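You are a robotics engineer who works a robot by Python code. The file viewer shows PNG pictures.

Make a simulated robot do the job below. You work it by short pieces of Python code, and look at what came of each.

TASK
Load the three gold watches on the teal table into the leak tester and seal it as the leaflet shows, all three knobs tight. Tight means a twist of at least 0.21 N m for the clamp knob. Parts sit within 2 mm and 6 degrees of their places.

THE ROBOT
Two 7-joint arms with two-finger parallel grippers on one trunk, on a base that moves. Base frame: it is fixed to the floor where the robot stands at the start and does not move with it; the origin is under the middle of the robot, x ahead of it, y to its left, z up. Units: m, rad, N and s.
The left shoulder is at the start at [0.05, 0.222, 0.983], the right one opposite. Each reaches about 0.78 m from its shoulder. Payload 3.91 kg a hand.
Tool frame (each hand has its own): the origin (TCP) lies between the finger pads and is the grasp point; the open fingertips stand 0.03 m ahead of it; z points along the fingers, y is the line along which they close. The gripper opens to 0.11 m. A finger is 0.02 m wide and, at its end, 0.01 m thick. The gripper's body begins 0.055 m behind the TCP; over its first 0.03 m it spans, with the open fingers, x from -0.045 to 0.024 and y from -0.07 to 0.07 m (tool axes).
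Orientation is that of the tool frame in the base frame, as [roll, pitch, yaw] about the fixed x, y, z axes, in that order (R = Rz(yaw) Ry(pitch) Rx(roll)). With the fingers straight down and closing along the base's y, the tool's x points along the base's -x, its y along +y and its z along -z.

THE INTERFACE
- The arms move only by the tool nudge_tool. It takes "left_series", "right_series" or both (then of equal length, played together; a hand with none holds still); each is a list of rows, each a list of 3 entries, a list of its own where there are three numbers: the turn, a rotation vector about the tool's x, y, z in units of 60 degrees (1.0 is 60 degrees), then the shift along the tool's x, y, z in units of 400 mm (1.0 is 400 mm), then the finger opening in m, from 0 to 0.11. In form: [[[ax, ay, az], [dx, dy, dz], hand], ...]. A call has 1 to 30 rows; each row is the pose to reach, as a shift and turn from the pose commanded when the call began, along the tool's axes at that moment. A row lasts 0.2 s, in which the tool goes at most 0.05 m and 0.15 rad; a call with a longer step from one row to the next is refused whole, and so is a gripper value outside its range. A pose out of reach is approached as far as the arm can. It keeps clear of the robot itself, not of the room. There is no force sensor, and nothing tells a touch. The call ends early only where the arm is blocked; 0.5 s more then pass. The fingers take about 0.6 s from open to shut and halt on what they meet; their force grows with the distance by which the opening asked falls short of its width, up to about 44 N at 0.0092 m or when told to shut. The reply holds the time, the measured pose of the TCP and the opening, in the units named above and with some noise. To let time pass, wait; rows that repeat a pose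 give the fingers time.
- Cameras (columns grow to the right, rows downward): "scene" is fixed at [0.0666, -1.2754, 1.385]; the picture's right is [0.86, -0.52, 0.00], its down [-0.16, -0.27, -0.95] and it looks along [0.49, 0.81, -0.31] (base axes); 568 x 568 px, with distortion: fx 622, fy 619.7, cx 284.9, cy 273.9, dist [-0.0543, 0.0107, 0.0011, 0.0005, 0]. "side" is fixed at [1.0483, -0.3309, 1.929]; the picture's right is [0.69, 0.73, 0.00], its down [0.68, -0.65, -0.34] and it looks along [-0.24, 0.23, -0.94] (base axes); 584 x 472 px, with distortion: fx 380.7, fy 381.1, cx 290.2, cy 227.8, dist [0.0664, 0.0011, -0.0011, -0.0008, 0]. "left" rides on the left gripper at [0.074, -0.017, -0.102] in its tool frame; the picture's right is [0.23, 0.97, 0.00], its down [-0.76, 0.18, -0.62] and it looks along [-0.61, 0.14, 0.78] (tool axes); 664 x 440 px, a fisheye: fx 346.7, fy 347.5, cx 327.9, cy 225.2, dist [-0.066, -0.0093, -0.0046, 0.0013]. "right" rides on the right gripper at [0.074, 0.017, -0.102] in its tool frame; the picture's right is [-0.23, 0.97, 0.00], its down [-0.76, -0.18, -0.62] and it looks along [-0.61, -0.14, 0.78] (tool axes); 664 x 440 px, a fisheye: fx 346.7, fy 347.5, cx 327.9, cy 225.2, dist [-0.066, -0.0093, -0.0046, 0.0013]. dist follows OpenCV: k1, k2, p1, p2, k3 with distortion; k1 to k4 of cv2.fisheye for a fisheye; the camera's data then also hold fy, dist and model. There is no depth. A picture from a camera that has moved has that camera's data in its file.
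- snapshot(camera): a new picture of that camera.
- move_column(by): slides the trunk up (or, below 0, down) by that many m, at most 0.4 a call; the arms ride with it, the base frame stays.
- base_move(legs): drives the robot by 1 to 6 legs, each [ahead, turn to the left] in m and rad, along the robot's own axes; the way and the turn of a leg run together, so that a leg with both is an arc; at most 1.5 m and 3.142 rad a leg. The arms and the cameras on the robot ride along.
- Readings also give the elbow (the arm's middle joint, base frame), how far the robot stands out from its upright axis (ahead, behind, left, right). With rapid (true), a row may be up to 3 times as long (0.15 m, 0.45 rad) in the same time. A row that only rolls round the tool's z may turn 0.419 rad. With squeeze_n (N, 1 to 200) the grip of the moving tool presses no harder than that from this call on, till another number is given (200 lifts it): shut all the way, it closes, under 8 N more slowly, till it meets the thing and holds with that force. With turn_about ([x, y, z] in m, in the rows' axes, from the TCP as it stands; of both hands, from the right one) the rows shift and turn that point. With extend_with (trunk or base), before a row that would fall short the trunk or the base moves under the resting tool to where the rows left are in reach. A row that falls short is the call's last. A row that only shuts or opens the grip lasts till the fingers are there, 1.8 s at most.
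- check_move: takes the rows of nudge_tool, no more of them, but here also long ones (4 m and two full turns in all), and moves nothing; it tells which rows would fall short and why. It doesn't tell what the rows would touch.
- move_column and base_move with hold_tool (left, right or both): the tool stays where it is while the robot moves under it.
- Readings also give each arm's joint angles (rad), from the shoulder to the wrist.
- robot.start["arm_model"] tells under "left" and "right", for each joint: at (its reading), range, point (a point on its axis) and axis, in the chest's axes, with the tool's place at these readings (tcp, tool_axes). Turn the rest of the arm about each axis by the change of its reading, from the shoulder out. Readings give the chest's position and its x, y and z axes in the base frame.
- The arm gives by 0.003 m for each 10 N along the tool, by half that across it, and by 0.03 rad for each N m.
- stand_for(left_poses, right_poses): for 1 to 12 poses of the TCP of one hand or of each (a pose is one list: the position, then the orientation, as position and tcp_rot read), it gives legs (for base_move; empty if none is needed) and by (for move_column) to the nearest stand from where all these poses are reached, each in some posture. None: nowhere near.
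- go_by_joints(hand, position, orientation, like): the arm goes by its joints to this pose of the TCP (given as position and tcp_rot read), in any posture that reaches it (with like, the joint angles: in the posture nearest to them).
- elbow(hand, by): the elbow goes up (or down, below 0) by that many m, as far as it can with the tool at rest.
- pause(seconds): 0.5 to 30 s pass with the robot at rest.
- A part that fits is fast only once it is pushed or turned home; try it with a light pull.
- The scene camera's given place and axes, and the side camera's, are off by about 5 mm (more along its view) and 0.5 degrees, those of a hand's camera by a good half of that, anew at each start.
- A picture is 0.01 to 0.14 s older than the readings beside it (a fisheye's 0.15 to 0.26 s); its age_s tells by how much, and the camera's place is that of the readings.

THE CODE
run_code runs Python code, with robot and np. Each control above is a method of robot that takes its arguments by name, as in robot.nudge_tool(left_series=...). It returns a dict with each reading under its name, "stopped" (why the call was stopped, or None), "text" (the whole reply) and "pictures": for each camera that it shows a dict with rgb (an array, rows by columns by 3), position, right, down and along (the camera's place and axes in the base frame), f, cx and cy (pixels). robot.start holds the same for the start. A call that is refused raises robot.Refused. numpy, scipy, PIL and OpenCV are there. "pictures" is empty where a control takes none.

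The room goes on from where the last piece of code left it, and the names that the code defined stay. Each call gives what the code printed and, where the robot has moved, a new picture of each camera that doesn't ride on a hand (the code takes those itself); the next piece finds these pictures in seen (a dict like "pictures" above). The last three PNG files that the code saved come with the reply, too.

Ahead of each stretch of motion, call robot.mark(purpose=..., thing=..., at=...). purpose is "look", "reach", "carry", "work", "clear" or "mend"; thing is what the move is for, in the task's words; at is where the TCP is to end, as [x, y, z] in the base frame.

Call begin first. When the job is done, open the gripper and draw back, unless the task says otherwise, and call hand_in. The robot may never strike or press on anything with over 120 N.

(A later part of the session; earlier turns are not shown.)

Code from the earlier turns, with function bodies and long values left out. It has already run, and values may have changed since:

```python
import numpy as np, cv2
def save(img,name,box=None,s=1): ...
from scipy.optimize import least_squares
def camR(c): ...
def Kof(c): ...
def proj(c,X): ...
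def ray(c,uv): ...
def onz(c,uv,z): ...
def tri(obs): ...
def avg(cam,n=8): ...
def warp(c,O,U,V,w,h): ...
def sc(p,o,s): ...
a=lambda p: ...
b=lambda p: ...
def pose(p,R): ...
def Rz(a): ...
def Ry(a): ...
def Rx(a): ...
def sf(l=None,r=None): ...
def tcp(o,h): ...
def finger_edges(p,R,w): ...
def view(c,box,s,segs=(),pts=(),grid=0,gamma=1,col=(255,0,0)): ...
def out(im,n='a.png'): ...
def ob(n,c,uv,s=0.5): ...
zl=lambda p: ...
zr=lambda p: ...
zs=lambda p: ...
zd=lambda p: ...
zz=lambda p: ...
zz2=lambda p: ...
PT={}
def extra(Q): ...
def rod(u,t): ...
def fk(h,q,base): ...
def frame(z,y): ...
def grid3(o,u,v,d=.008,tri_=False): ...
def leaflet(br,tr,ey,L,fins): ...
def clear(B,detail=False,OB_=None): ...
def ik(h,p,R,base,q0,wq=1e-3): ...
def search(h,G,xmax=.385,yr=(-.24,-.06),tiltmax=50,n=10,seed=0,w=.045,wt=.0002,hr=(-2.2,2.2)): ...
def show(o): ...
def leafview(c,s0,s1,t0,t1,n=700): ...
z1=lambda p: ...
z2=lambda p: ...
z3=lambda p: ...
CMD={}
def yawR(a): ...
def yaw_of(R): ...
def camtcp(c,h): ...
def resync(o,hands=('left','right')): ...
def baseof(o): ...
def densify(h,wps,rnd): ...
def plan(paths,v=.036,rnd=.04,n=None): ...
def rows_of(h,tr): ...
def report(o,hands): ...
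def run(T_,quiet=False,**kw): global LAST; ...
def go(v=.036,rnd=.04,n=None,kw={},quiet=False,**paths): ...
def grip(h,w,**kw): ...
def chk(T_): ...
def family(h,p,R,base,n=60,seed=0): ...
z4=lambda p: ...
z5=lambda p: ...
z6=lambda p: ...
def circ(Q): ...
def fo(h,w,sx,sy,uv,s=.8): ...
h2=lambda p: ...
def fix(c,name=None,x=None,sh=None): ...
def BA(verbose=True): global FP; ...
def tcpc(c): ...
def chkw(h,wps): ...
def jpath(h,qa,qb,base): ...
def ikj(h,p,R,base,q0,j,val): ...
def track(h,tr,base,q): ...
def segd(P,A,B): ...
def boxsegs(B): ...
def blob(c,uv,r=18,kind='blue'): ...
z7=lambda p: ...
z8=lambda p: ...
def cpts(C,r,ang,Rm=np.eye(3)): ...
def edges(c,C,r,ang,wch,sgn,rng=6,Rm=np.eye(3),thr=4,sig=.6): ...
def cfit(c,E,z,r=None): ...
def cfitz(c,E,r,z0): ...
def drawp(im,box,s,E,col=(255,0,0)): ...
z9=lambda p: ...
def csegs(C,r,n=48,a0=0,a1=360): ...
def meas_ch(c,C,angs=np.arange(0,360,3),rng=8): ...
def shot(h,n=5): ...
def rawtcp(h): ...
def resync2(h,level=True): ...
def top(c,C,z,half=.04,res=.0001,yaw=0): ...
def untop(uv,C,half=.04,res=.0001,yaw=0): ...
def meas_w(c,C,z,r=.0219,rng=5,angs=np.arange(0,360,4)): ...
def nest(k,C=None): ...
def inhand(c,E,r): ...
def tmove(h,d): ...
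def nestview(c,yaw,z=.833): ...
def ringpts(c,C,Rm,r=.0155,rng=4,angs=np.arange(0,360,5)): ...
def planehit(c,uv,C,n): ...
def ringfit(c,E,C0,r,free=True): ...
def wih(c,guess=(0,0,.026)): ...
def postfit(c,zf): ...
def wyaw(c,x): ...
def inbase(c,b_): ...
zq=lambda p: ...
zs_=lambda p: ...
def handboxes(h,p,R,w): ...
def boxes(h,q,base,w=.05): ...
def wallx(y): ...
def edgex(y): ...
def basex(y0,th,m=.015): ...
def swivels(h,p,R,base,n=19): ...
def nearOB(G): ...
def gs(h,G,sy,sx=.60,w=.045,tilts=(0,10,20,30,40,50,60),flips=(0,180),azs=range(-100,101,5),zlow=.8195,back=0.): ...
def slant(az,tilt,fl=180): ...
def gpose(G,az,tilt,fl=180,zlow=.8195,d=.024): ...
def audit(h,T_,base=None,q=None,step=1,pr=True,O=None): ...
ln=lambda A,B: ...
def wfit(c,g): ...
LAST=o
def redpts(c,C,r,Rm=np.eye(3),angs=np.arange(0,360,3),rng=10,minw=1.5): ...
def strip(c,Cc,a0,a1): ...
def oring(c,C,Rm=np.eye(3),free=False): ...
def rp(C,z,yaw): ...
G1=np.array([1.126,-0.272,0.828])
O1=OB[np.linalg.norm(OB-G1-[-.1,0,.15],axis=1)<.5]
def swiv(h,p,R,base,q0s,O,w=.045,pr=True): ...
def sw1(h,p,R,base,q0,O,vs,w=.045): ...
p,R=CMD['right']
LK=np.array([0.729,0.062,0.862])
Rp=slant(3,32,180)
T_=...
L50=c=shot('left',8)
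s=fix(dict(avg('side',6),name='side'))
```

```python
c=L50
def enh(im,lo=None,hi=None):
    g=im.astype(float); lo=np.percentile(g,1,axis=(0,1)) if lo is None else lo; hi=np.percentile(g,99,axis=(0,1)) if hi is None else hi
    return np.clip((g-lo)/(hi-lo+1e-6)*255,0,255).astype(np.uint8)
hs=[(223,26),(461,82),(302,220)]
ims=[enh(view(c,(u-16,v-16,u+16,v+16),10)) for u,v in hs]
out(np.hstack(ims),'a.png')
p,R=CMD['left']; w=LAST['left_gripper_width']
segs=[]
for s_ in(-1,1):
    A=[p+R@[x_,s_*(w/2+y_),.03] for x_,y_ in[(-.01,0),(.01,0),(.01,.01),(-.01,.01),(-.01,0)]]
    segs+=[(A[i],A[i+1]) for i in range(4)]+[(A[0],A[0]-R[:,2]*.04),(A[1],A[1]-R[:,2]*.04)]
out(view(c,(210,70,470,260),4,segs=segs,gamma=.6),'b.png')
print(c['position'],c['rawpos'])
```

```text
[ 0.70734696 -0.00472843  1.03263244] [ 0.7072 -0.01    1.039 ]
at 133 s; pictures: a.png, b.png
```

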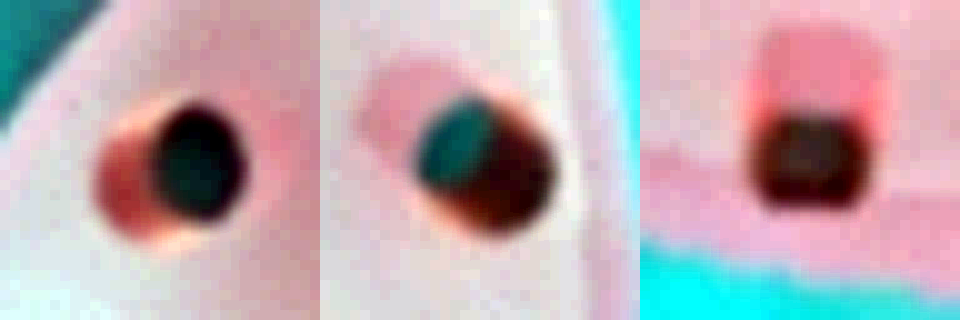

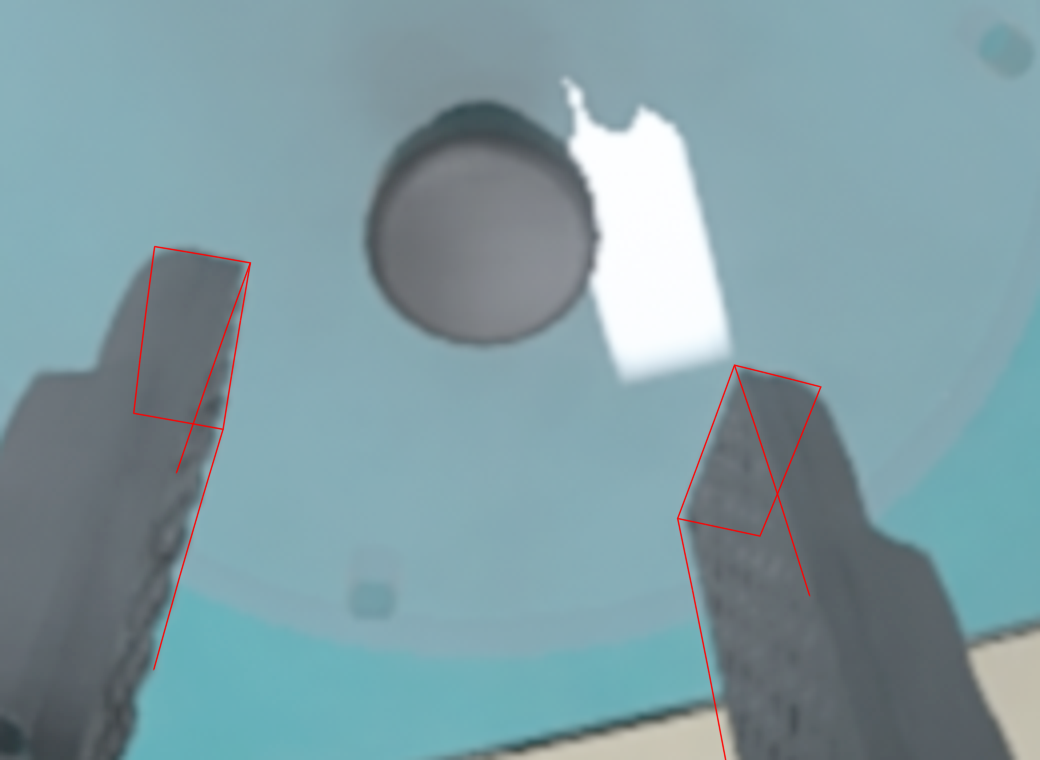

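```python
HU=np.array([(223.55,26.85),(461.05,82.25),(302.65,219.85)])
def tri3(c,UV,x0,angs,r=.086):
    def f(x):
        P=np.array([[x[0]+r*np.cos(np.radians(x[3]+a)),x[1]+r*np.sin(np.radians(x[3]+a)),x[2]] for a in angs]); return (proj(c,P)-UV).ravel()
    s=least_squares(f,x0); return s.x,s.fun.round(1)
x,e=tri3(c,HU,[.73,.062,.829,59],[-120,120,0]); print(x.round(4),e); LIDX=x
E=edges(c,(x[0],x[1],.862),.0135,np.arange(-60,170,6),(1,1,1),1,rng=6,thr=8)
for z in(.858,.860,.862,.864): print(z,cfit(c,E,z))
E3=edges(c,(x[0],x[1],x[2]),.096,np.arange(0,360,3),(1,0,0),-1,rng=4,thr=3); print(cfit(c,E3,x[2]))
out(drawp(drawp(view(c,(160,0,500,260),3),(160,0,500,260),3,E),(160,0,500,260),3,E3),'a.png')
s=fix(dict(avg('scene',8),name='scene')); out(view(s,(185,255,285,325),9,gamma=.7,pts=[(x[0],x[1],.862),(x[0],x[1],.829)]),'b.png')
```

```text
[ 0.7285  0.0631  0.8294 58.8163] [-0.2  0.1  0.1  0.2  0.1 -0.3]
0.858 (array([0.72873641, 0.06425966, 0.01604897]), 0.08, 39)
0.86 (array([0.72849161, 0.06346929, 0.01586527]), 0.08, 39)
0.862 (array([0.7282468 , 0.06267893, 0.01568157]), 0.08, 39)
0.864 (array([0.72800199, 0.06188858, 0.01549787]), 0.08, 39)
(array([0.72868916, 0.06339009, 0.09707233]), 0.1, 79)
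at 133 s; pictures: a.png, b.png
```

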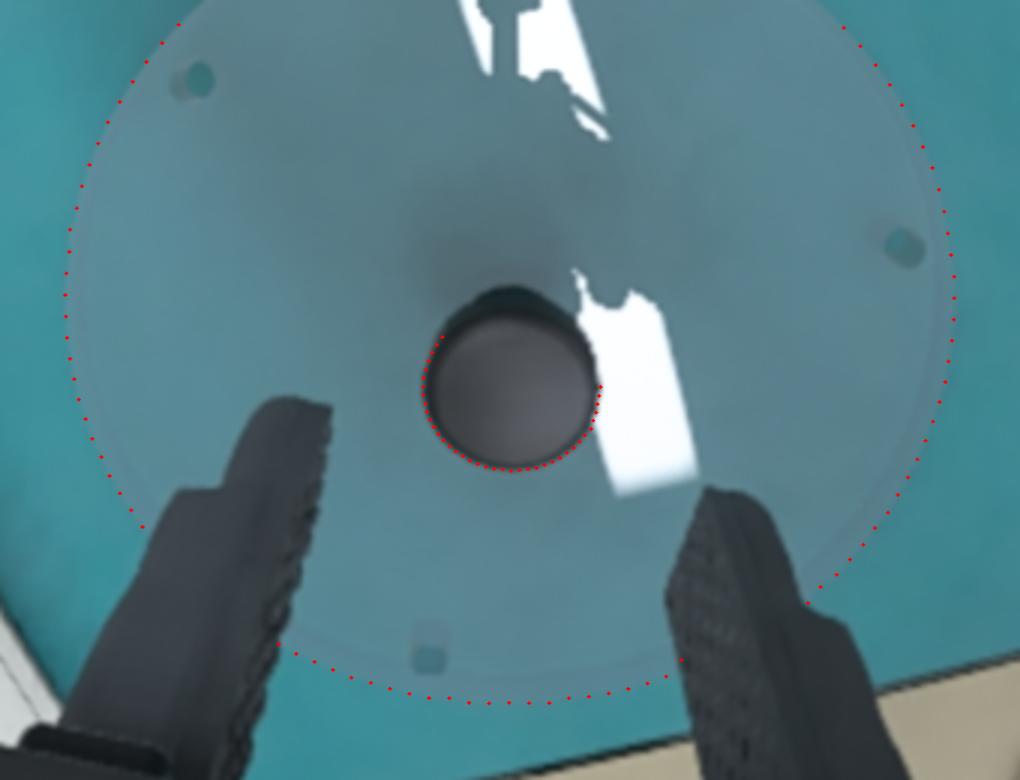

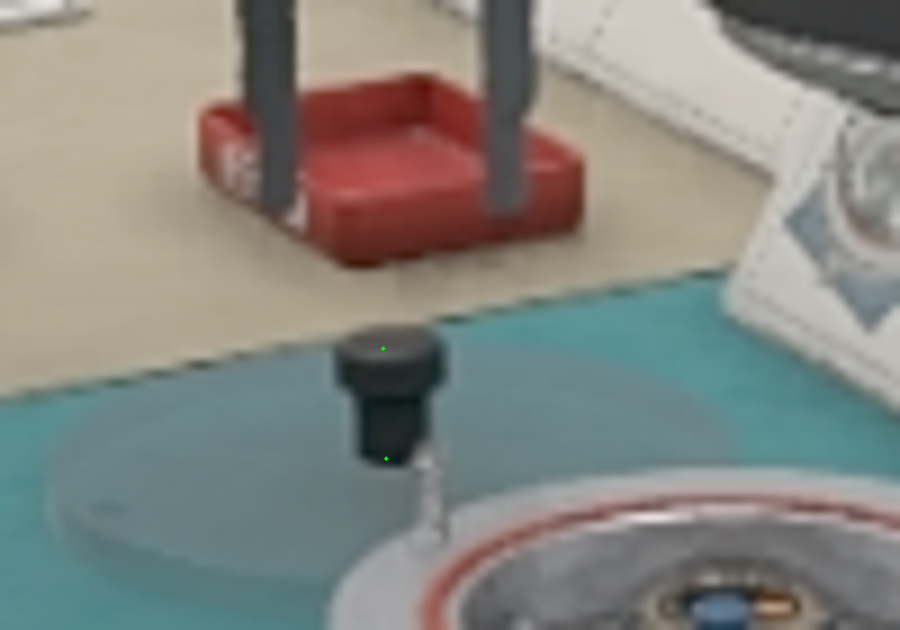

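```python
pg=np.array([0.7285,0.0631,0.866]); Rg=yawR(58.8)
robot.mark(purpose='reach',thing='lid',at=list(map(float,pg)))
go(left=[(pg,Rg,.046)],v=.025)
c=shot('left',6); L51=c
E=edges(c,(pg[0],pg[1],.861),.0157,np.arange(0,360,6),(1,1,1),1,rng=8,thr=8)
print(cfitz(c,E,.0158,.861))
out(drawp(view(c,(0,0,664,440),1.6,gamma=.7),(0,0,664,440),1.6,E),'a.png')
```

```text
t 134.0 stopped None base [ 0.3781 -0.1994  0.2058  1.1995]
  left [0.7291 0.0622 0.8664] err mm [ 0.6 -0.9  0.4] rot err deg [-0.28  0.21  0.02] yaw 58.8 w 0.0472 q [ 1.64  0.72 -2.16  1.88 -1.69  1.04 -1.15] el [0.573 0.254 1.204]
(array([0.72833859, 0.06268037, 0.86143192]), 0.16, 49)
at 134 s; pictures: scene, side, a.png
```

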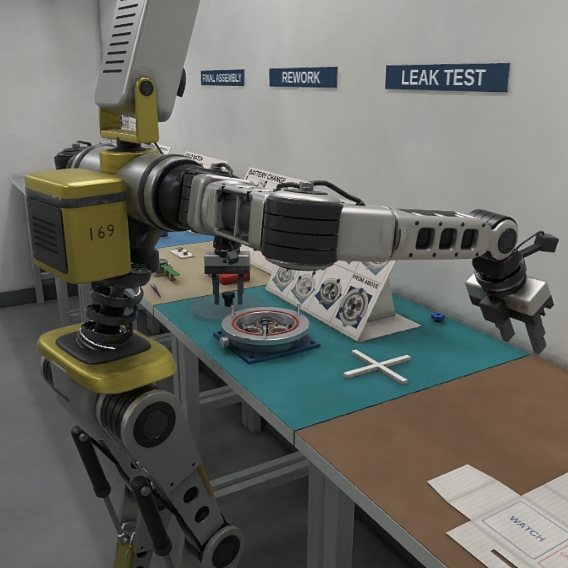

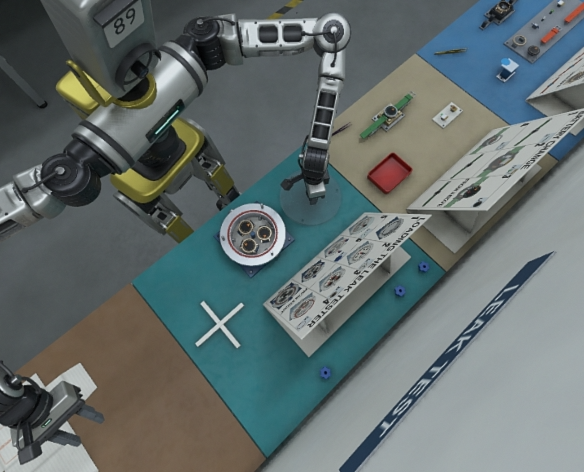

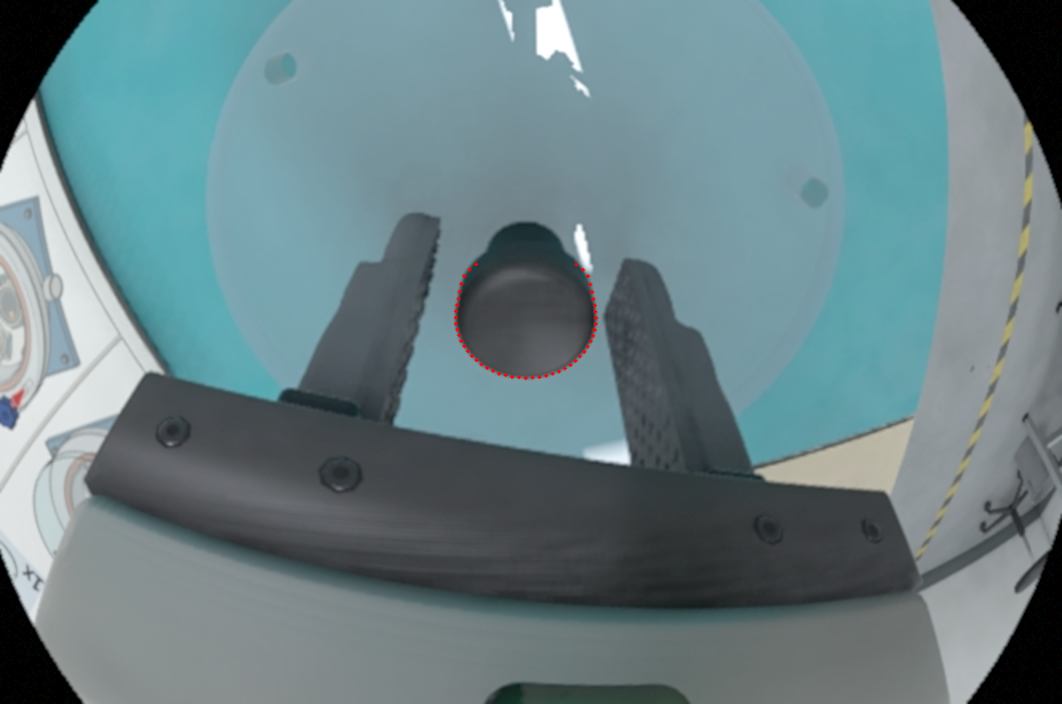

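```python
grip('left',0.0,squeeze_n=200)
c=shot('left',8); L52=c
hs=[(176,43),(509,120)]
out(np.hstack([enh(view(c,(u-22,v-22,u+22,v+22),10)) for u,v in hs]),'a.png')
E3=edges(c,(pg[0],pg[1],.829),.097,np.arange(0,360,3),(1,0,0),-1,rng=5,thr=3); print(cfitz(c,E3,.097,.829))
CH=np.array([0.7087,-0.1595])
T_=plan({'left':[((pg[0],pg[1],0.97),Rg,0),((0.715,-0.08,0.975),yawR(15),0),((CH[0],CH[1],0.972),yawR(-1.1),0),((CH[0],CH[1],0.952),yawR(-1.1),0)]},v=.028,rnd=.03)
audit('left',T_,step=2); chk(T_)
```

```text
t 134.9 stopped None base [ 0.3781 -0.1994  0.2058  1.1995]
  left [0.729  0.0622 0.8663] err mm [ 0.5 -0.9  0.3] rot err deg [-0.25  0.26  0.02] yaw 58.8 w 0.031 q [ 1.64  0.72 -2.16  1.88 -1.69  1.04 -1.15] el [0.573 0.254 1.204]
(array([0.72829454, 0.0630064 , 0.82974439]), 0.08, 64)
0 [0.729 0.063 0.877] (0.08, 'tip', 'table') q [ 1.67  0.73 -2.15  1.9  -1.68  1.06 -1.14] e 0.0000
2 [0.729 0.063 0.926] (0.1294, 'tip', 'table') q [ 1.77  0.77 -2.11  1.96 -1.59  1.15 -1.17] e 0.0000
4 [0.728 0.056 0.969] (0.1724, 'tip', 'table') q [ 1.86  0.78 -2.06  2.   -1.5   1.23 -1.2 ] e 0.0000
6 [0.725 0.026 0.971] (0.1743, 'tip', 'table') q [ 1.85  0.71 -2.04  2.02 -1.49  1.23 -1.27] e 0.0000
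8 [ 0.722 -0.005  0.972] (0.1754, 'tip', 'table') q [ 1.84  0.62 -2.01  2.03 -1.49  1.23 -1.34] e 0.0000
10 [ 0.719 -0.036  0.973] (0.1765, 'tip', 'table') q [ 1.83  0.53 -1.98  2.02 -1.49  1.23 -1.42] e 0.0000
12 [ 0.716 -0.067  0.975] (0.1775, 'tip', 'table') q [ 1.81  0.44 -1.95  2.   -1.48  1.23 -1.51] e 0.0000
14 [ 0.713 -0.107  0.974] (0.177, 'tip', 'table') q [ 1.8   0.31 -1.92  1.96 -1.47  1.23 -1.58] e 0.0000
16 [ 0.709 -0.152  0.971] (0.1736, 'tip', 'table') q [ 1.77  0.17 -1.89  1.89 -1.47  1.24 -1.67] e 0.0000
18 [ 0.709 -0.16   0.952] (0.155, 'tip', 'table') q [ 1.73  0.13 -1.92  1.86 -1.5   1.22 -1.67] e 0.0000
worst (0.08, 'tip', 'table', 0)
every row is in reach
at 135 s; pictures: scene, side, a.png
```

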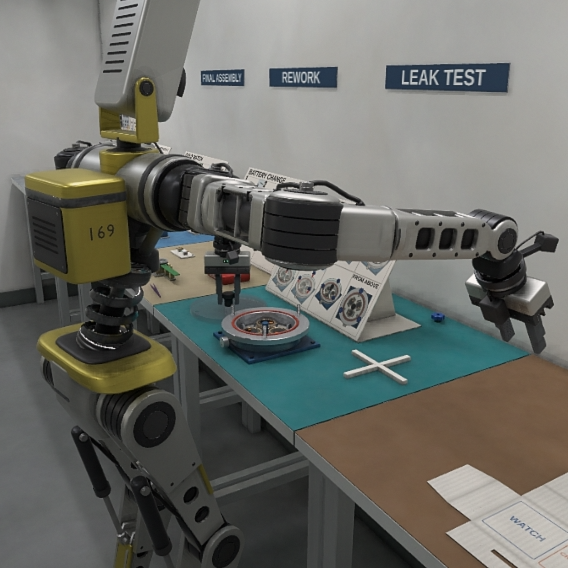

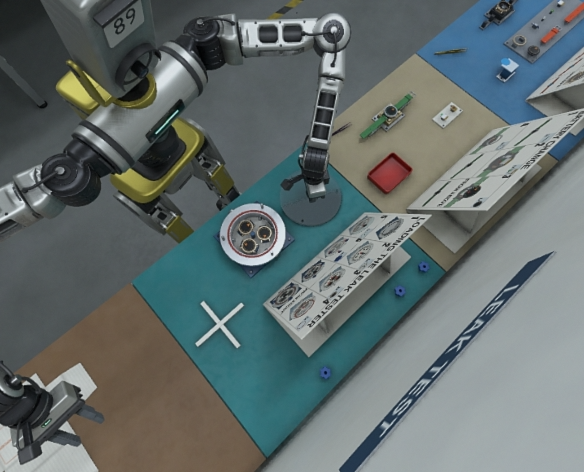

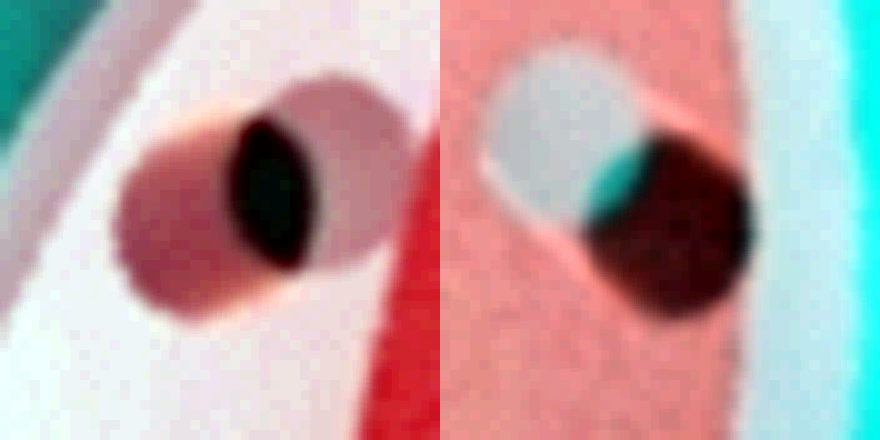

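```python
c=L52
HT=np.array([(175.15,42.25),(509.45,120.25)]); HB=np.array([(185.75,37.95),(499.25,111.55)])
for z in(.829,.8297,.8305):
    A=onz(c,HT,z); print(z,A.round(4),np.linalg.norm(A[0]-A[1]).round(4),.086*3**.5)
for z in(.817,.8177,.8185):
    A=onz(c,HB,z); print(z,A.round(4),np.linalg.norm(A[0]-A[1]).round(4))
robot.mark(purpose='carry',thing='lid',at=[float(CH[0]),float(CH[1]),0.915])
run(T_)
c=shot('left',8); L53=c
out(view(c,(0,0,664,440),1.6,gamma=.8),'a.png')
hs=[(176,43),(509,120)]
out(np.hstack([enh(view(c,(u-40,v-35,u+40,v+35),7)) for u,v in hs]),'b.png')
```

```text
0.829 [[ 0.7699 -0.0124  0.829 ]
 [ 0.642   0.0647  0.829 ]] 0.1493 0.14895636945092341
0.8297 [[ 0.7696 -0.0123  0.8297]
 [ 0.6424  0.0643  0.8297]] 0.1485 0.14895636945092341
0.8305 [[ 0.7692 -0.0123  0.8305]
 [ 0.6428  0.0639  0.8305]] 0.1476 0.14895636945092341
0.817 [[ 0.7699 -0.0125  0.817 ]
 [ 0.6418  0.065   0.817 ]] 0.1497
0.8177 [[ 0.7696 -0.0124  0.8177]
 [ 0.6421  0.0647  0.8177]] 0.149
0.8185 [[ 0.7693 -0.0124  0.8185]
 [ 0.6425  0.0643  0.8185]] 0.1482
t 139.1 stopped None base [ 0.3787 -0.1999  0.2058  1.1963]
  left [ 0.7103 -0.1607  0.9519] err mm [ 1.6 -1.2 -0.1] rot err deg [0.1  0.28 0.09] yaw -1.0 w 0.031 q [ 1.74  0.13 -1.92  1.86 -1.48  1.21 -1.68] el [0.667 0.105 1.244]
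at 139 s; pictures: scene, side, a.png, b.png
```

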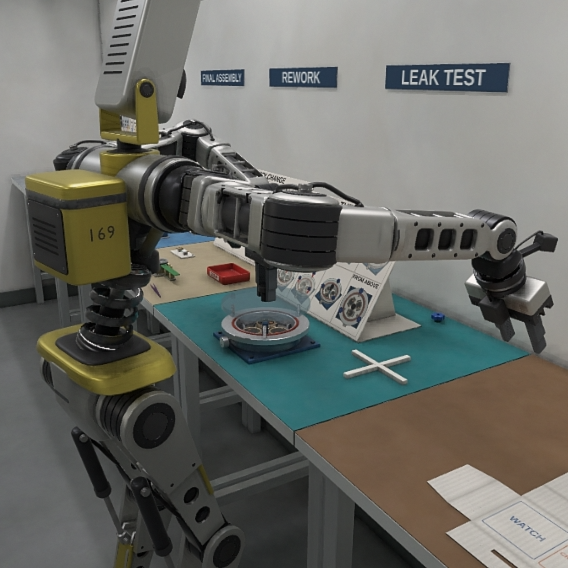

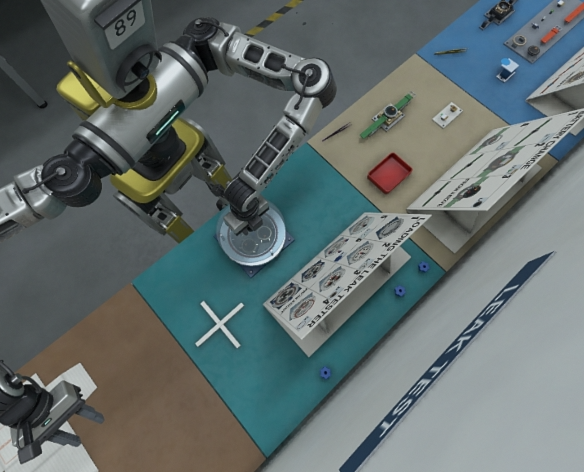

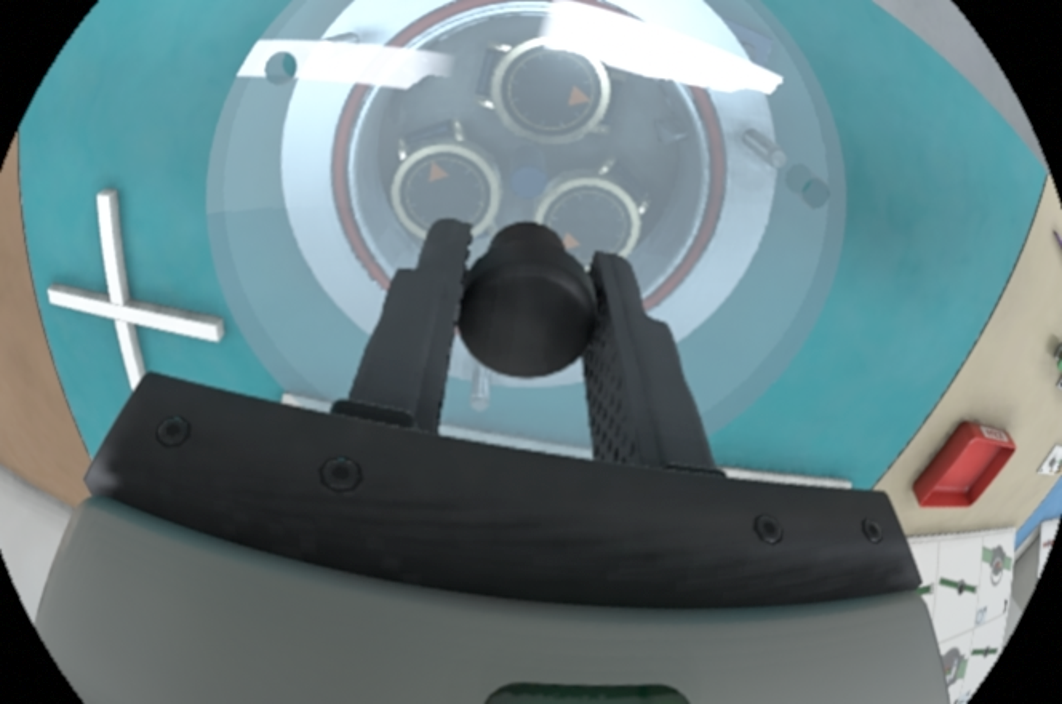

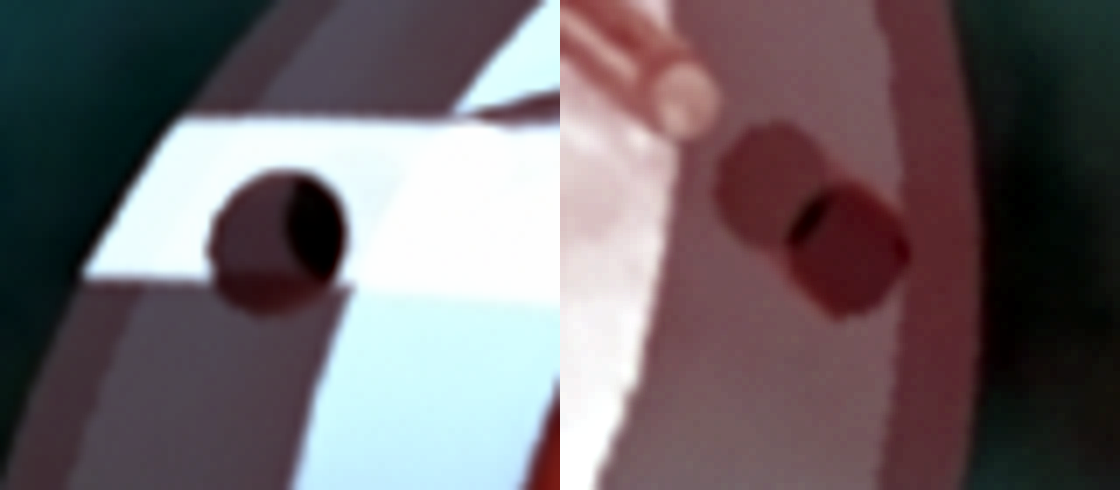

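```python
c=L53
def inhand(c,X): p,R=c['cmd']; return (np.array(X)-p)@R
Ab=onz(L52,HB,.8176); At=onz(L52,HT,.8294)
HBt=inhand(L52,Ab); HTt=inhand(L52,At); print(HBt.round(4),HTt.round(4))
LCt=inhand(L52,[0.7283,0.0630,.8176]); print(LCt.round(4))
p,R=CMD['left']; print('holes now',(p+HBt@R.T).round(4),'centre',(p+R@LCt).round(4))
E=edges(c,(*CH,.865),.096,np.arange(0,360,3),(1,0,0),-1,rng=6,thr=8); print(cfitz(c,E,.0961,.865))
out(drawp(view(c,(150,0,540,280),2.8),(150,0,540,280),2.8,E),'a.png')
out(np.hstack([enh(view(c,(u-22,v-22,u+22,v+22),9)) for u,v in [(215,24),(479,94),(300,242)]]),'b.png')
```

```text
[[ 0.0433 -0.0743  0.0484]
 [ 0.0434  0.0747  0.0484]] [[ 0.0432 -0.0744  0.0366]
 [ 0.0435  0.0745  0.0366]]
[0.0002 0.0001 0.0484]
holes now [[ 0.664  -0.233   0.9036]
 [ 0.6668 -0.0839  0.9036]] centre [ 0.7085 -0.1594  0.9036]
(array([ 0.70835566, -0.15876433,  0.85928155]), 0.26, 69)
at 139 s; pictures: a.png, b.png
```

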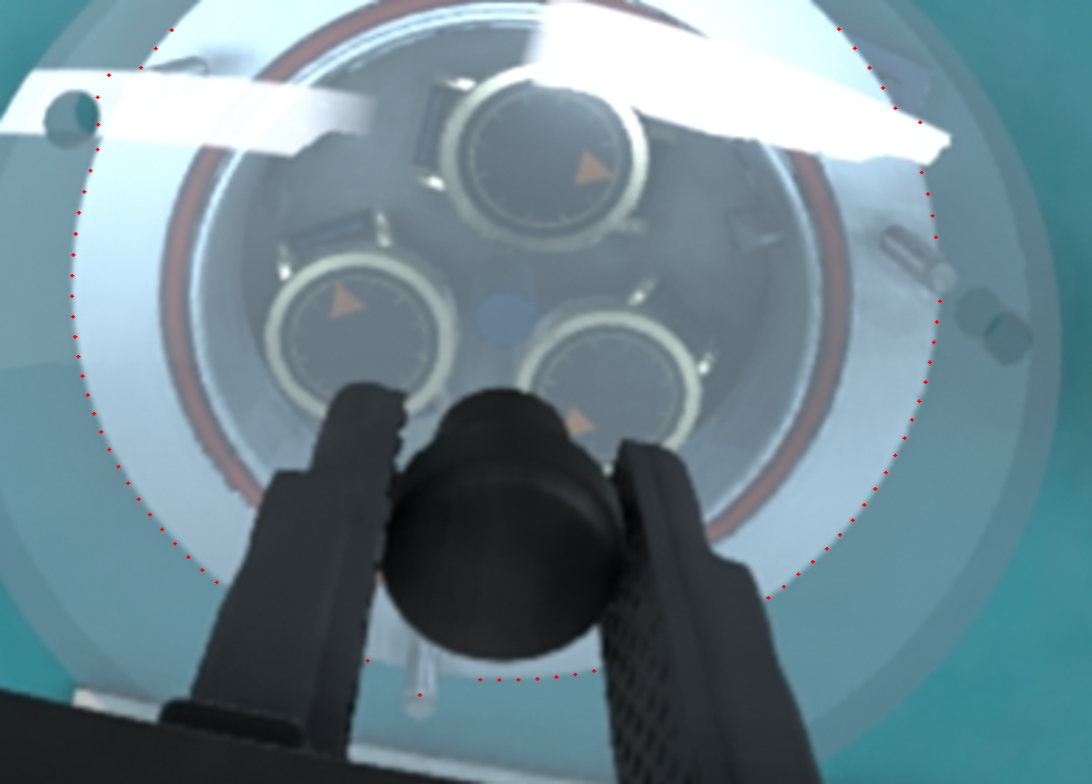

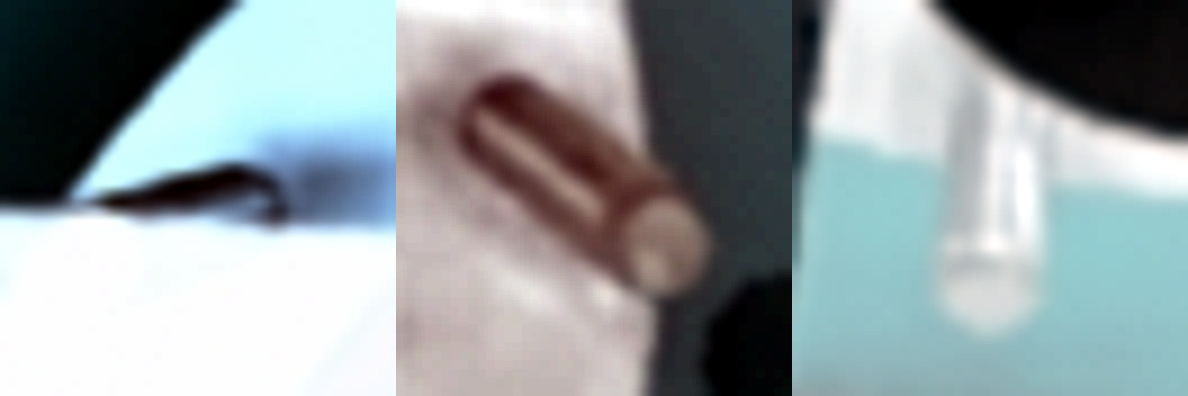

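```python
c=L53
for z in(.865,.862,.859):
    Q=onz(c,E,z); x,r_,n=cfit(c,E,z); d=np.hypot(*(Q[:,:2]-x[:2]).T)-x[2]
    print(z,x.round(4),r_); 
print(np.c_[np.degrees(np.arctan2(*(Q[:,1::-1]-x[1::-1]).T)).round(),(d*1000).round(1)].T)
SL=sc((665-396,246),(457,72),9); SF=sc((990-792,290),(278,220),9); SLb=sc((512-396,122),(457,72),9)
for z in(.890,.886,.884): 
    A=onz(c,np.array([SL,SF]),z); print(z,A.round(4),np.linalg.norm(A[0]-A[1]).round(4))
for z in(.865,.859): print(onz(c,np.array([SLb]),z).round(4))
print(c['position'],c['rawpos'],L52['position'],L52['rawpos'])
c2=shot('left',8); E2=edges(c2,(*CH,.862),.096,np.arange(0,360,3),(1,0,0),-1,rng=6,thr=8); print(cfitz(c2,E2,.0961,.865))
s=fix(dict(avg('scene',8),name='scene')); out(view(s,(205,265,325,365),8,gamma=.8,pts=[PT['sF'],PT['sL'],PT['sR']]),'b.png')
```

```text
0.865 [ 0.7063 -0.1592  0.0932] 0.25
0.862 [ 0.7074 -0.159   0.0947] 0.25
0.859 [ 0.7085 -0.1587  0.0962] 0.26
[[  -0.     9.    12.    14.    17.    20.    23.    26.    56.    59.    62.    65.    68.    71.    74.    77.    80.    83.    86.    89.    92.    95.    98.   101.   104.   107.   110.   119.
   122.   125.   128.   134.   137.   140.   143.   146.   149.  -125.  -122.  -119.  -116.  -113.  -110.  -107.  -104.  -101.   -98.   -95.   -92.   -89.   -86.   -83.   -80.   -77.   -74.   -71.
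   -68.   -65.   -62.   -59.   -56.   -53.   -50.   -47.   -44.   -41.   -39.   -36.    -9. ]
 [   7.9    0.2    0.1    0.1    0.1    0.     0.    -0.1   -0.3   -0.3   -0.4   -0.4   -0.3   -0.3   -0.2   -0.3   -0.3   -0.2   -0.3   -0.    -0.2   -0.1    0.1   -0.1   -0.     0.1    0.6    0.3
     0.3    0.3    0.3    4.5    0.6    0.4    0.4    0.4    0.5   -0.1   -0.     0.     5.5    5.2    2.1   -0.2   -0.3   -0.3   -0.3   -0.3   -0.4   -0.3   -0.3   -0.2   -0.2   -0.1   -0.1   -0.
     0.     0.1    0.1    0.1    0.2    0.3    0.3    0.3    0.3    0.3    0.3    0.4    0.4]]
0.89 [[ 0.6654 -0.0861  0.89  ]
 [ 0.7878 -0.1608  0.89  ]] 0.1435
0.886 [[ 0.666  -0.0838  0.886 ]
 [ 0.7916 -0.1605  0.886 ]] 0.1471
0.884 [[ 0.6664 -0.0827  0.884 ]
 [ 0.7934 -0.1603  0.884 ]] 0.1489
[[ 0.6652 -0.0861  0.865 ]]
[[ 0.666  -0.0833  0.859 ]]
[ 0.63990176 -0.17427856  1.04947835] [ 0.6368 -0.1765  1.0567] [ 0.70703377 -0.00363087  0.96367202] [ 0.7053 -0.009   0.9712]
(array([ 0.70793151, -0.15859453,  0.85888649]), 0.07, 69)
at 139 s; pictures: b.png
```

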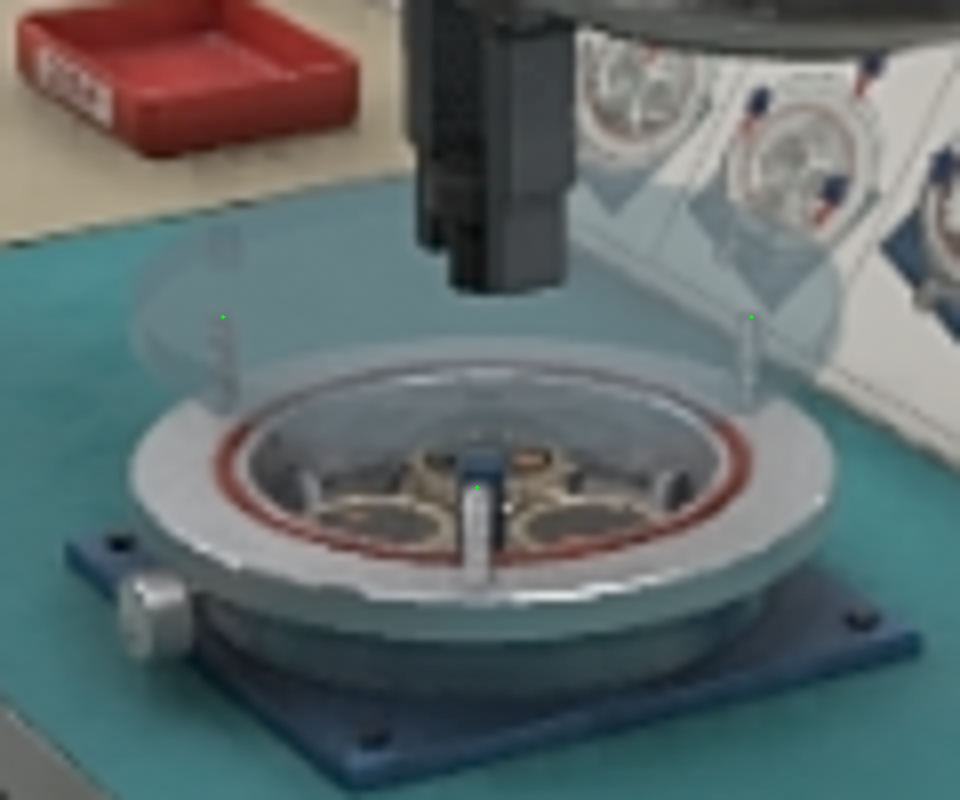

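```python
p,R=CMD['left']
go(left=[(p+[-0.0006,0.0009,-0.012],R,0)],n=3)
c=shot('left',8); L54=c
p,R=CMD['left']; print('holes now',(p+HBt@R.T).round(4),'centre',(p+R@LCt).round(4))
E=edges(c,(*CH,.860),.096,np.arange(0,360,3),(1,0,0),-1,rng=6,thr=8); print(cfitz(c,E,.0961,.865))
out(view(c,(150,0,540,280),2.8),'a.png')
out(np.hstack([enh(view(c,(u-30,v-30,u+30,v+30),6)) for u,v in [(190,36),(497,108),(298,255)]]),'b.png')
```

```text
t 139.9 stopped None base [ 0.3788 -0.1999  0.2058  1.1963]
  left [ 0.7089 -0.1603  0.9413] err mm [ 0.8 -1.7  1.3] rot err deg [-0.03  0.29  0.09] yaw -1.0 w 0.031 q [ 1.73  0.12 -1.94  1.86 -1.51  1.19 -1.67] el [0.668 0.104 1.236]
holes now [[ 0.6634 -0.2321  0.8916]
 [ 0.6662 -0.083   0.8916]] centre [ 0.7079 -0.1585  0.8916]
(array([ 0.70867795, -0.15806079,  0.8613244 ]), 0.08, 69)
at 140 s; pictures: scene, side, a.png, b.png
```

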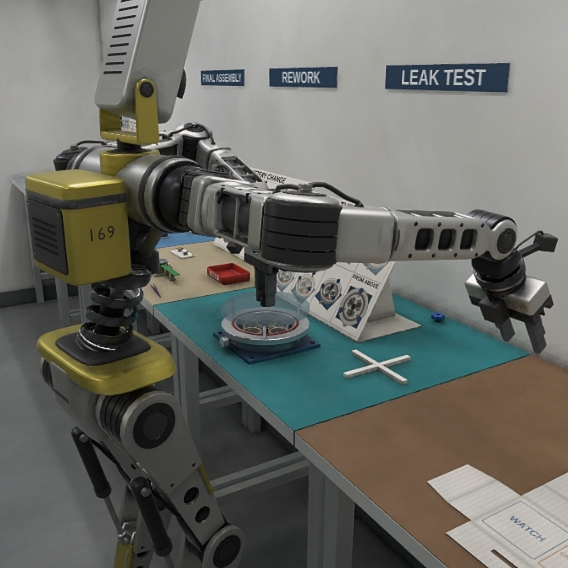

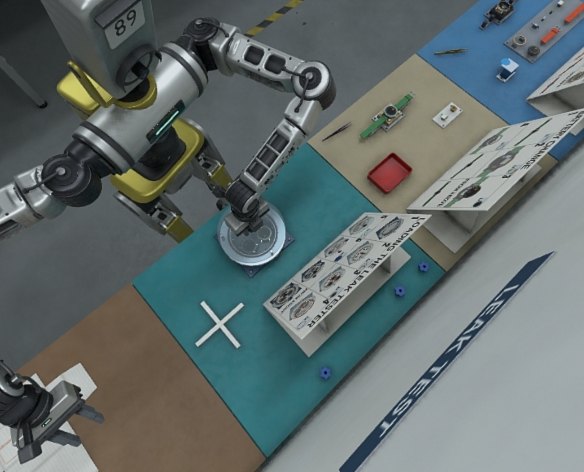

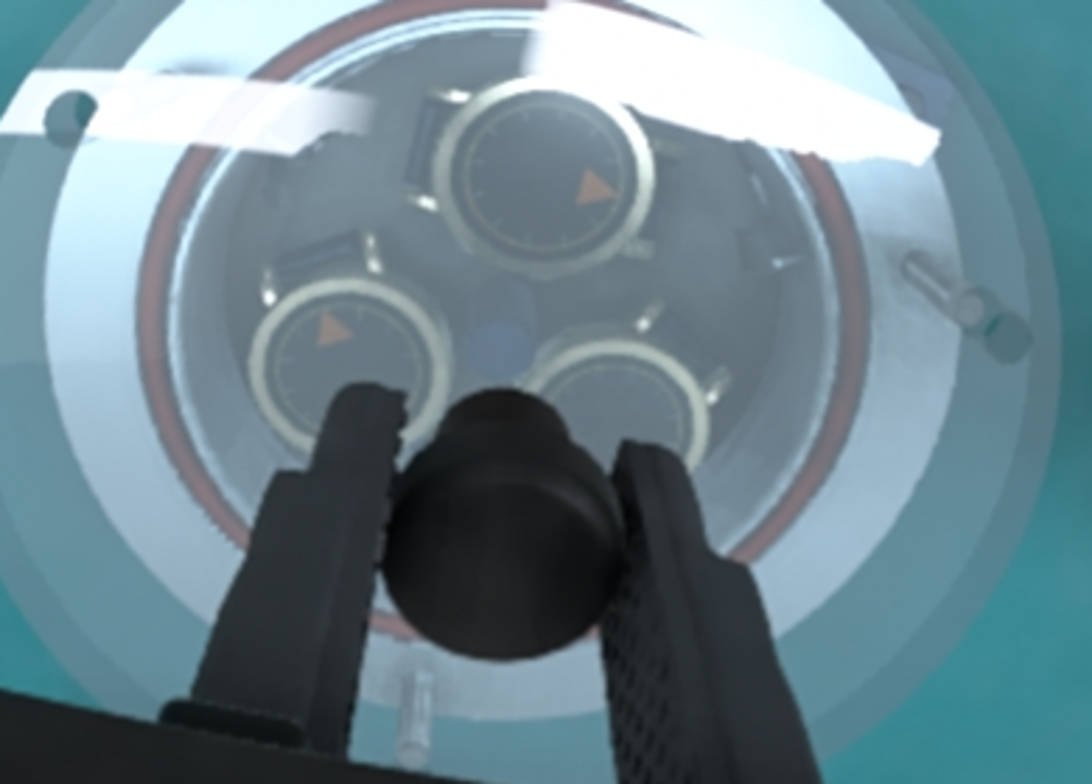

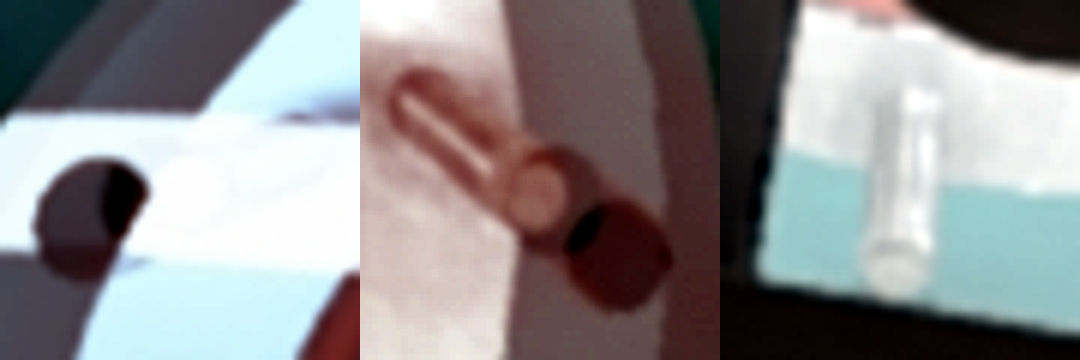

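```python
c=L54
SL=sc((537-360,196),(467,78),6); SF=sc((897-720,270),(268,225),6)
for z in(.888,.8865,.885): 
    A=onz(c,np.array([SL,SF]),z); print(z,A.round(4),np.linalg.norm(A[0]-A[1]).round(4))
p,R=CMD['left']; HFt=LCt+np.array([-.086,0,0]); print((p+R@HFt).round(4))
s=fix(dict(avg('scene',10),name='scene')); out(enh(view(s,(212,280,320,350),10)),'b.png')
```

```text
0.888 [[ 0.6668 -0.0832  0.888 ]
 [ 0.793  -0.1599  0.888 ]] 0.1477
0.8865 [[ 0.6671 -0.0823  0.8865]
 [ 0.7946 -0.1598  0.8865]] 0.1492
0.885 [[ 0.6674 -0.0814  0.885 ]
 [ 0.7961 -0.1596  0.885 ]] 0.1507
[ 0.7939 -0.1601  0.8916]
at 140 s; pictures: b.png
```

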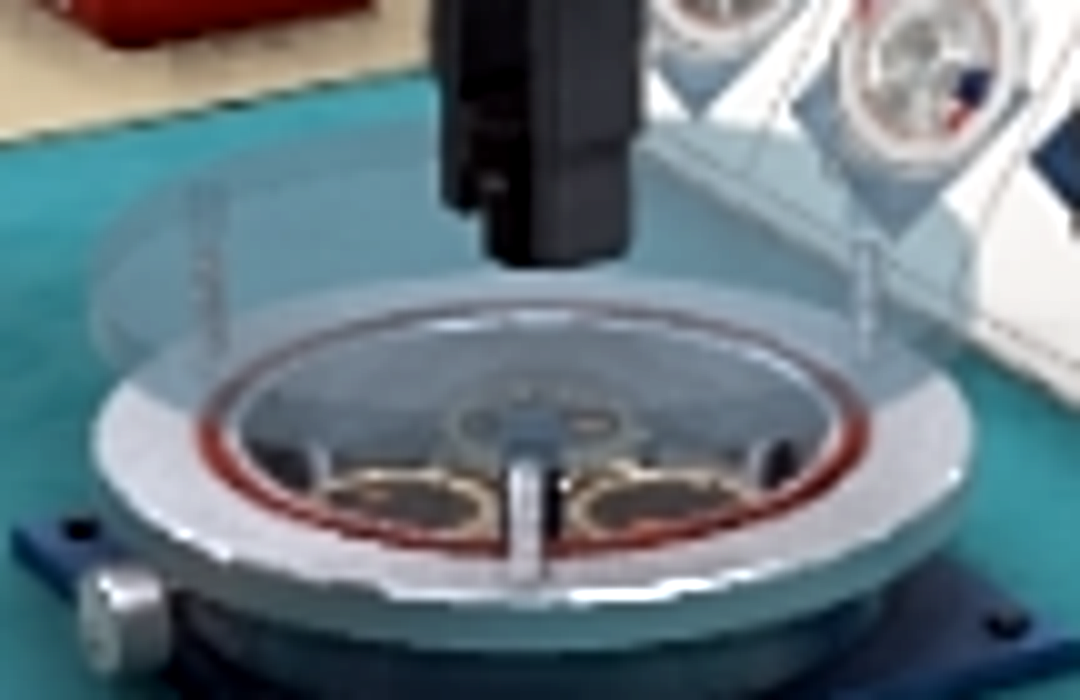

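```python
p,R=CMD['left']
go(left=[(p+[0.0006,0.0004,-0.003],R,0),(p+[0.0006,0.0004,-0.013],R,0)],n=4,rnd=.002)
c=shot('left',8); L55=c
p,R=CMD['left']; print('centre',(p+R@LCt).round(4))
E=edges(c,(*CH,.861),.096,np.arange(0,360,3),(1,0,0),-1,rng=6,thr=8); print(cfitz(c,E,.0961,.865))
out(view(c,(150,0,540,280),2.8),'a.png')
s=fix(dict(avg('scene',10),name='scene')); out(enh(view(s,(212,280,320,350),10)),'b.png')
```

```text
t 141.0 stopped None base [ 0.3787 -0.1998  0.2058  1.1963]
  left [ 0.7104 -0.1591  0.9275] err mm [ 1.7 -0.9  0.5] rot err deg [0.09 0.17 0.15] yaw -1.0 w 0.031 q [ 1.7   0.12 -1.96  1.84 -1.54  1.18 -1.67] el [0.669 0.103 1.228]
centre [ 0.7085 -0.1581  0.8786]
(array([ 0.70788368, -0.15794043,  0.86189334]), 0.07, 71)
at 141 s; pictures: scene, side, a.png, b.png
```

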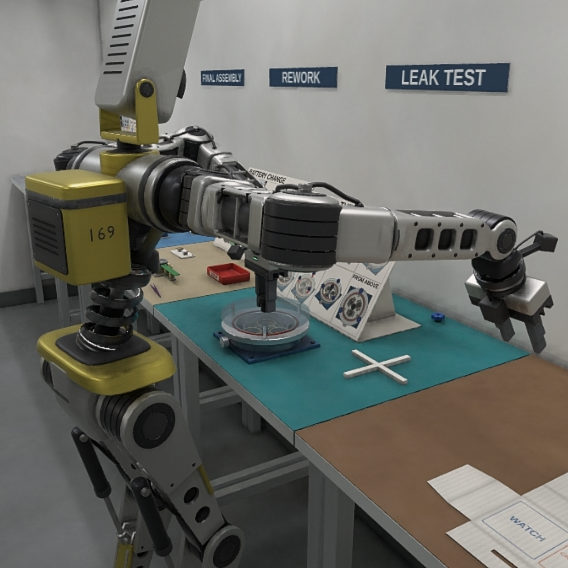

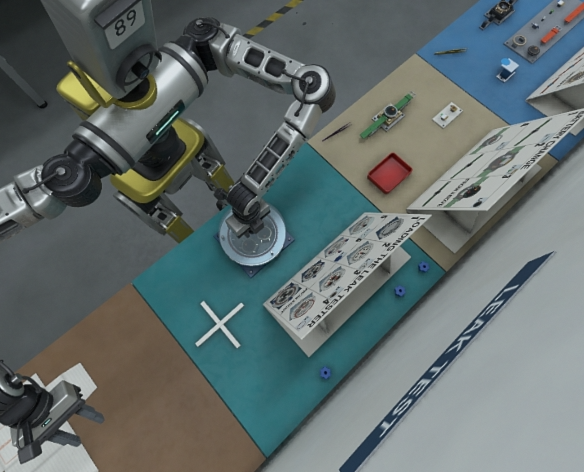

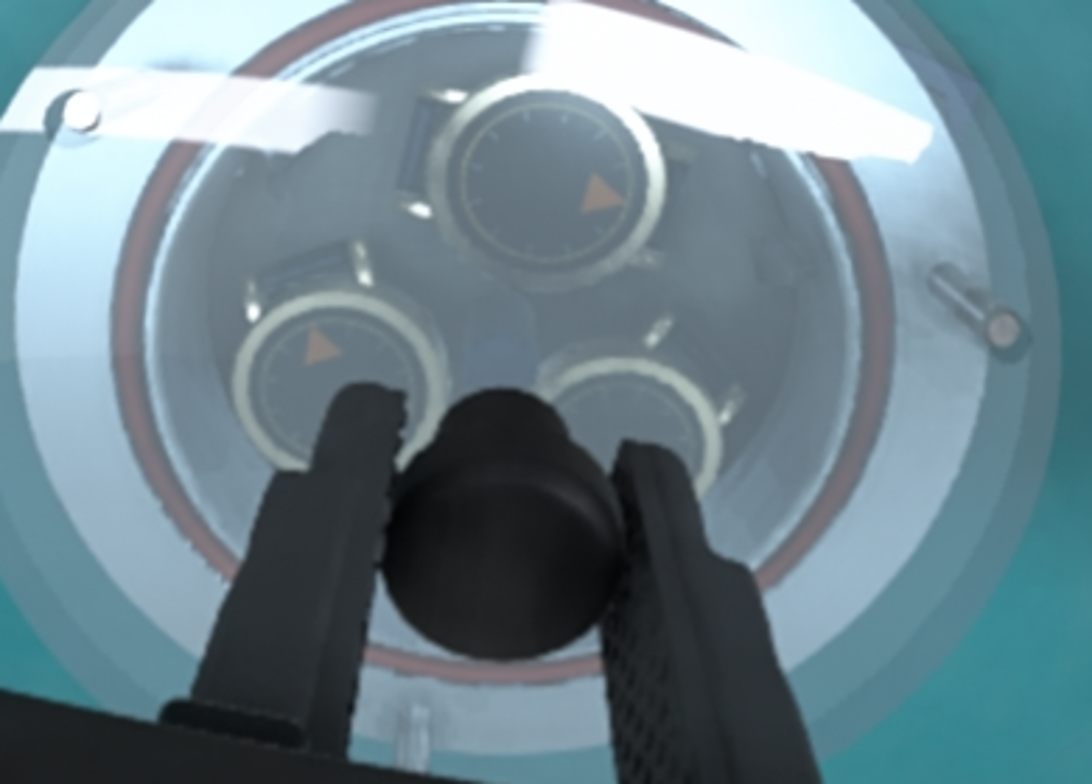

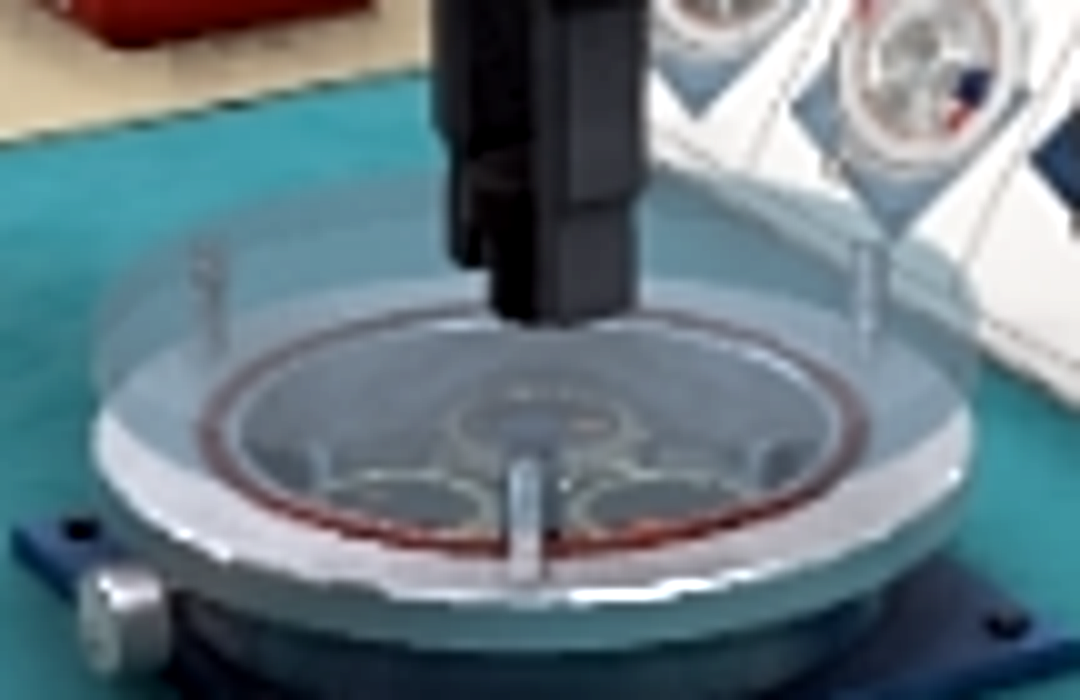

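```python
p,R=CMD['left']
go(left=[(p+[-0.0005,0.0001,-0.0165],R,0)],n=5)
c=shot('left',8); L56=c
p,R=CMD['left']; print('centre',(p+R@LCt).round(4))
E=edges(c,(*CH,.861),.096,np.arange(0,360,3),(1,0,0),-1,rng=5,thr=8); print(cfitz(c,E,.0961,.865))
out(view(c,(120,0,560,300),2.5),'a.png')
s=fix(dict(avg('scene',10),name='scene')); out(enh(view(s,(212,280,320,350),10)),'b.png')
```

```text
t 142.2 stopped None base [ 0.3785 -0.2     0.2057  1.1965]
  left [ 0.7098 -0.1603  0.9146] err mm [ 1.6 -2.2  4.1] rot err deg [0.09 0.17 0.15] yaw -1.0 w 0.031 q [ 1.67  0.11 -1.98  1.83 -1.57  1.16 -1.66] el [0.669 0.1   1.222]
centre [ 0.708  -0.158   0.8621]
(array([ 0.70853404, -0.1574358 ,  0.86031435]), 0.07, 68)
at 142 s; pictures: scene, side, a.png, b.png
```

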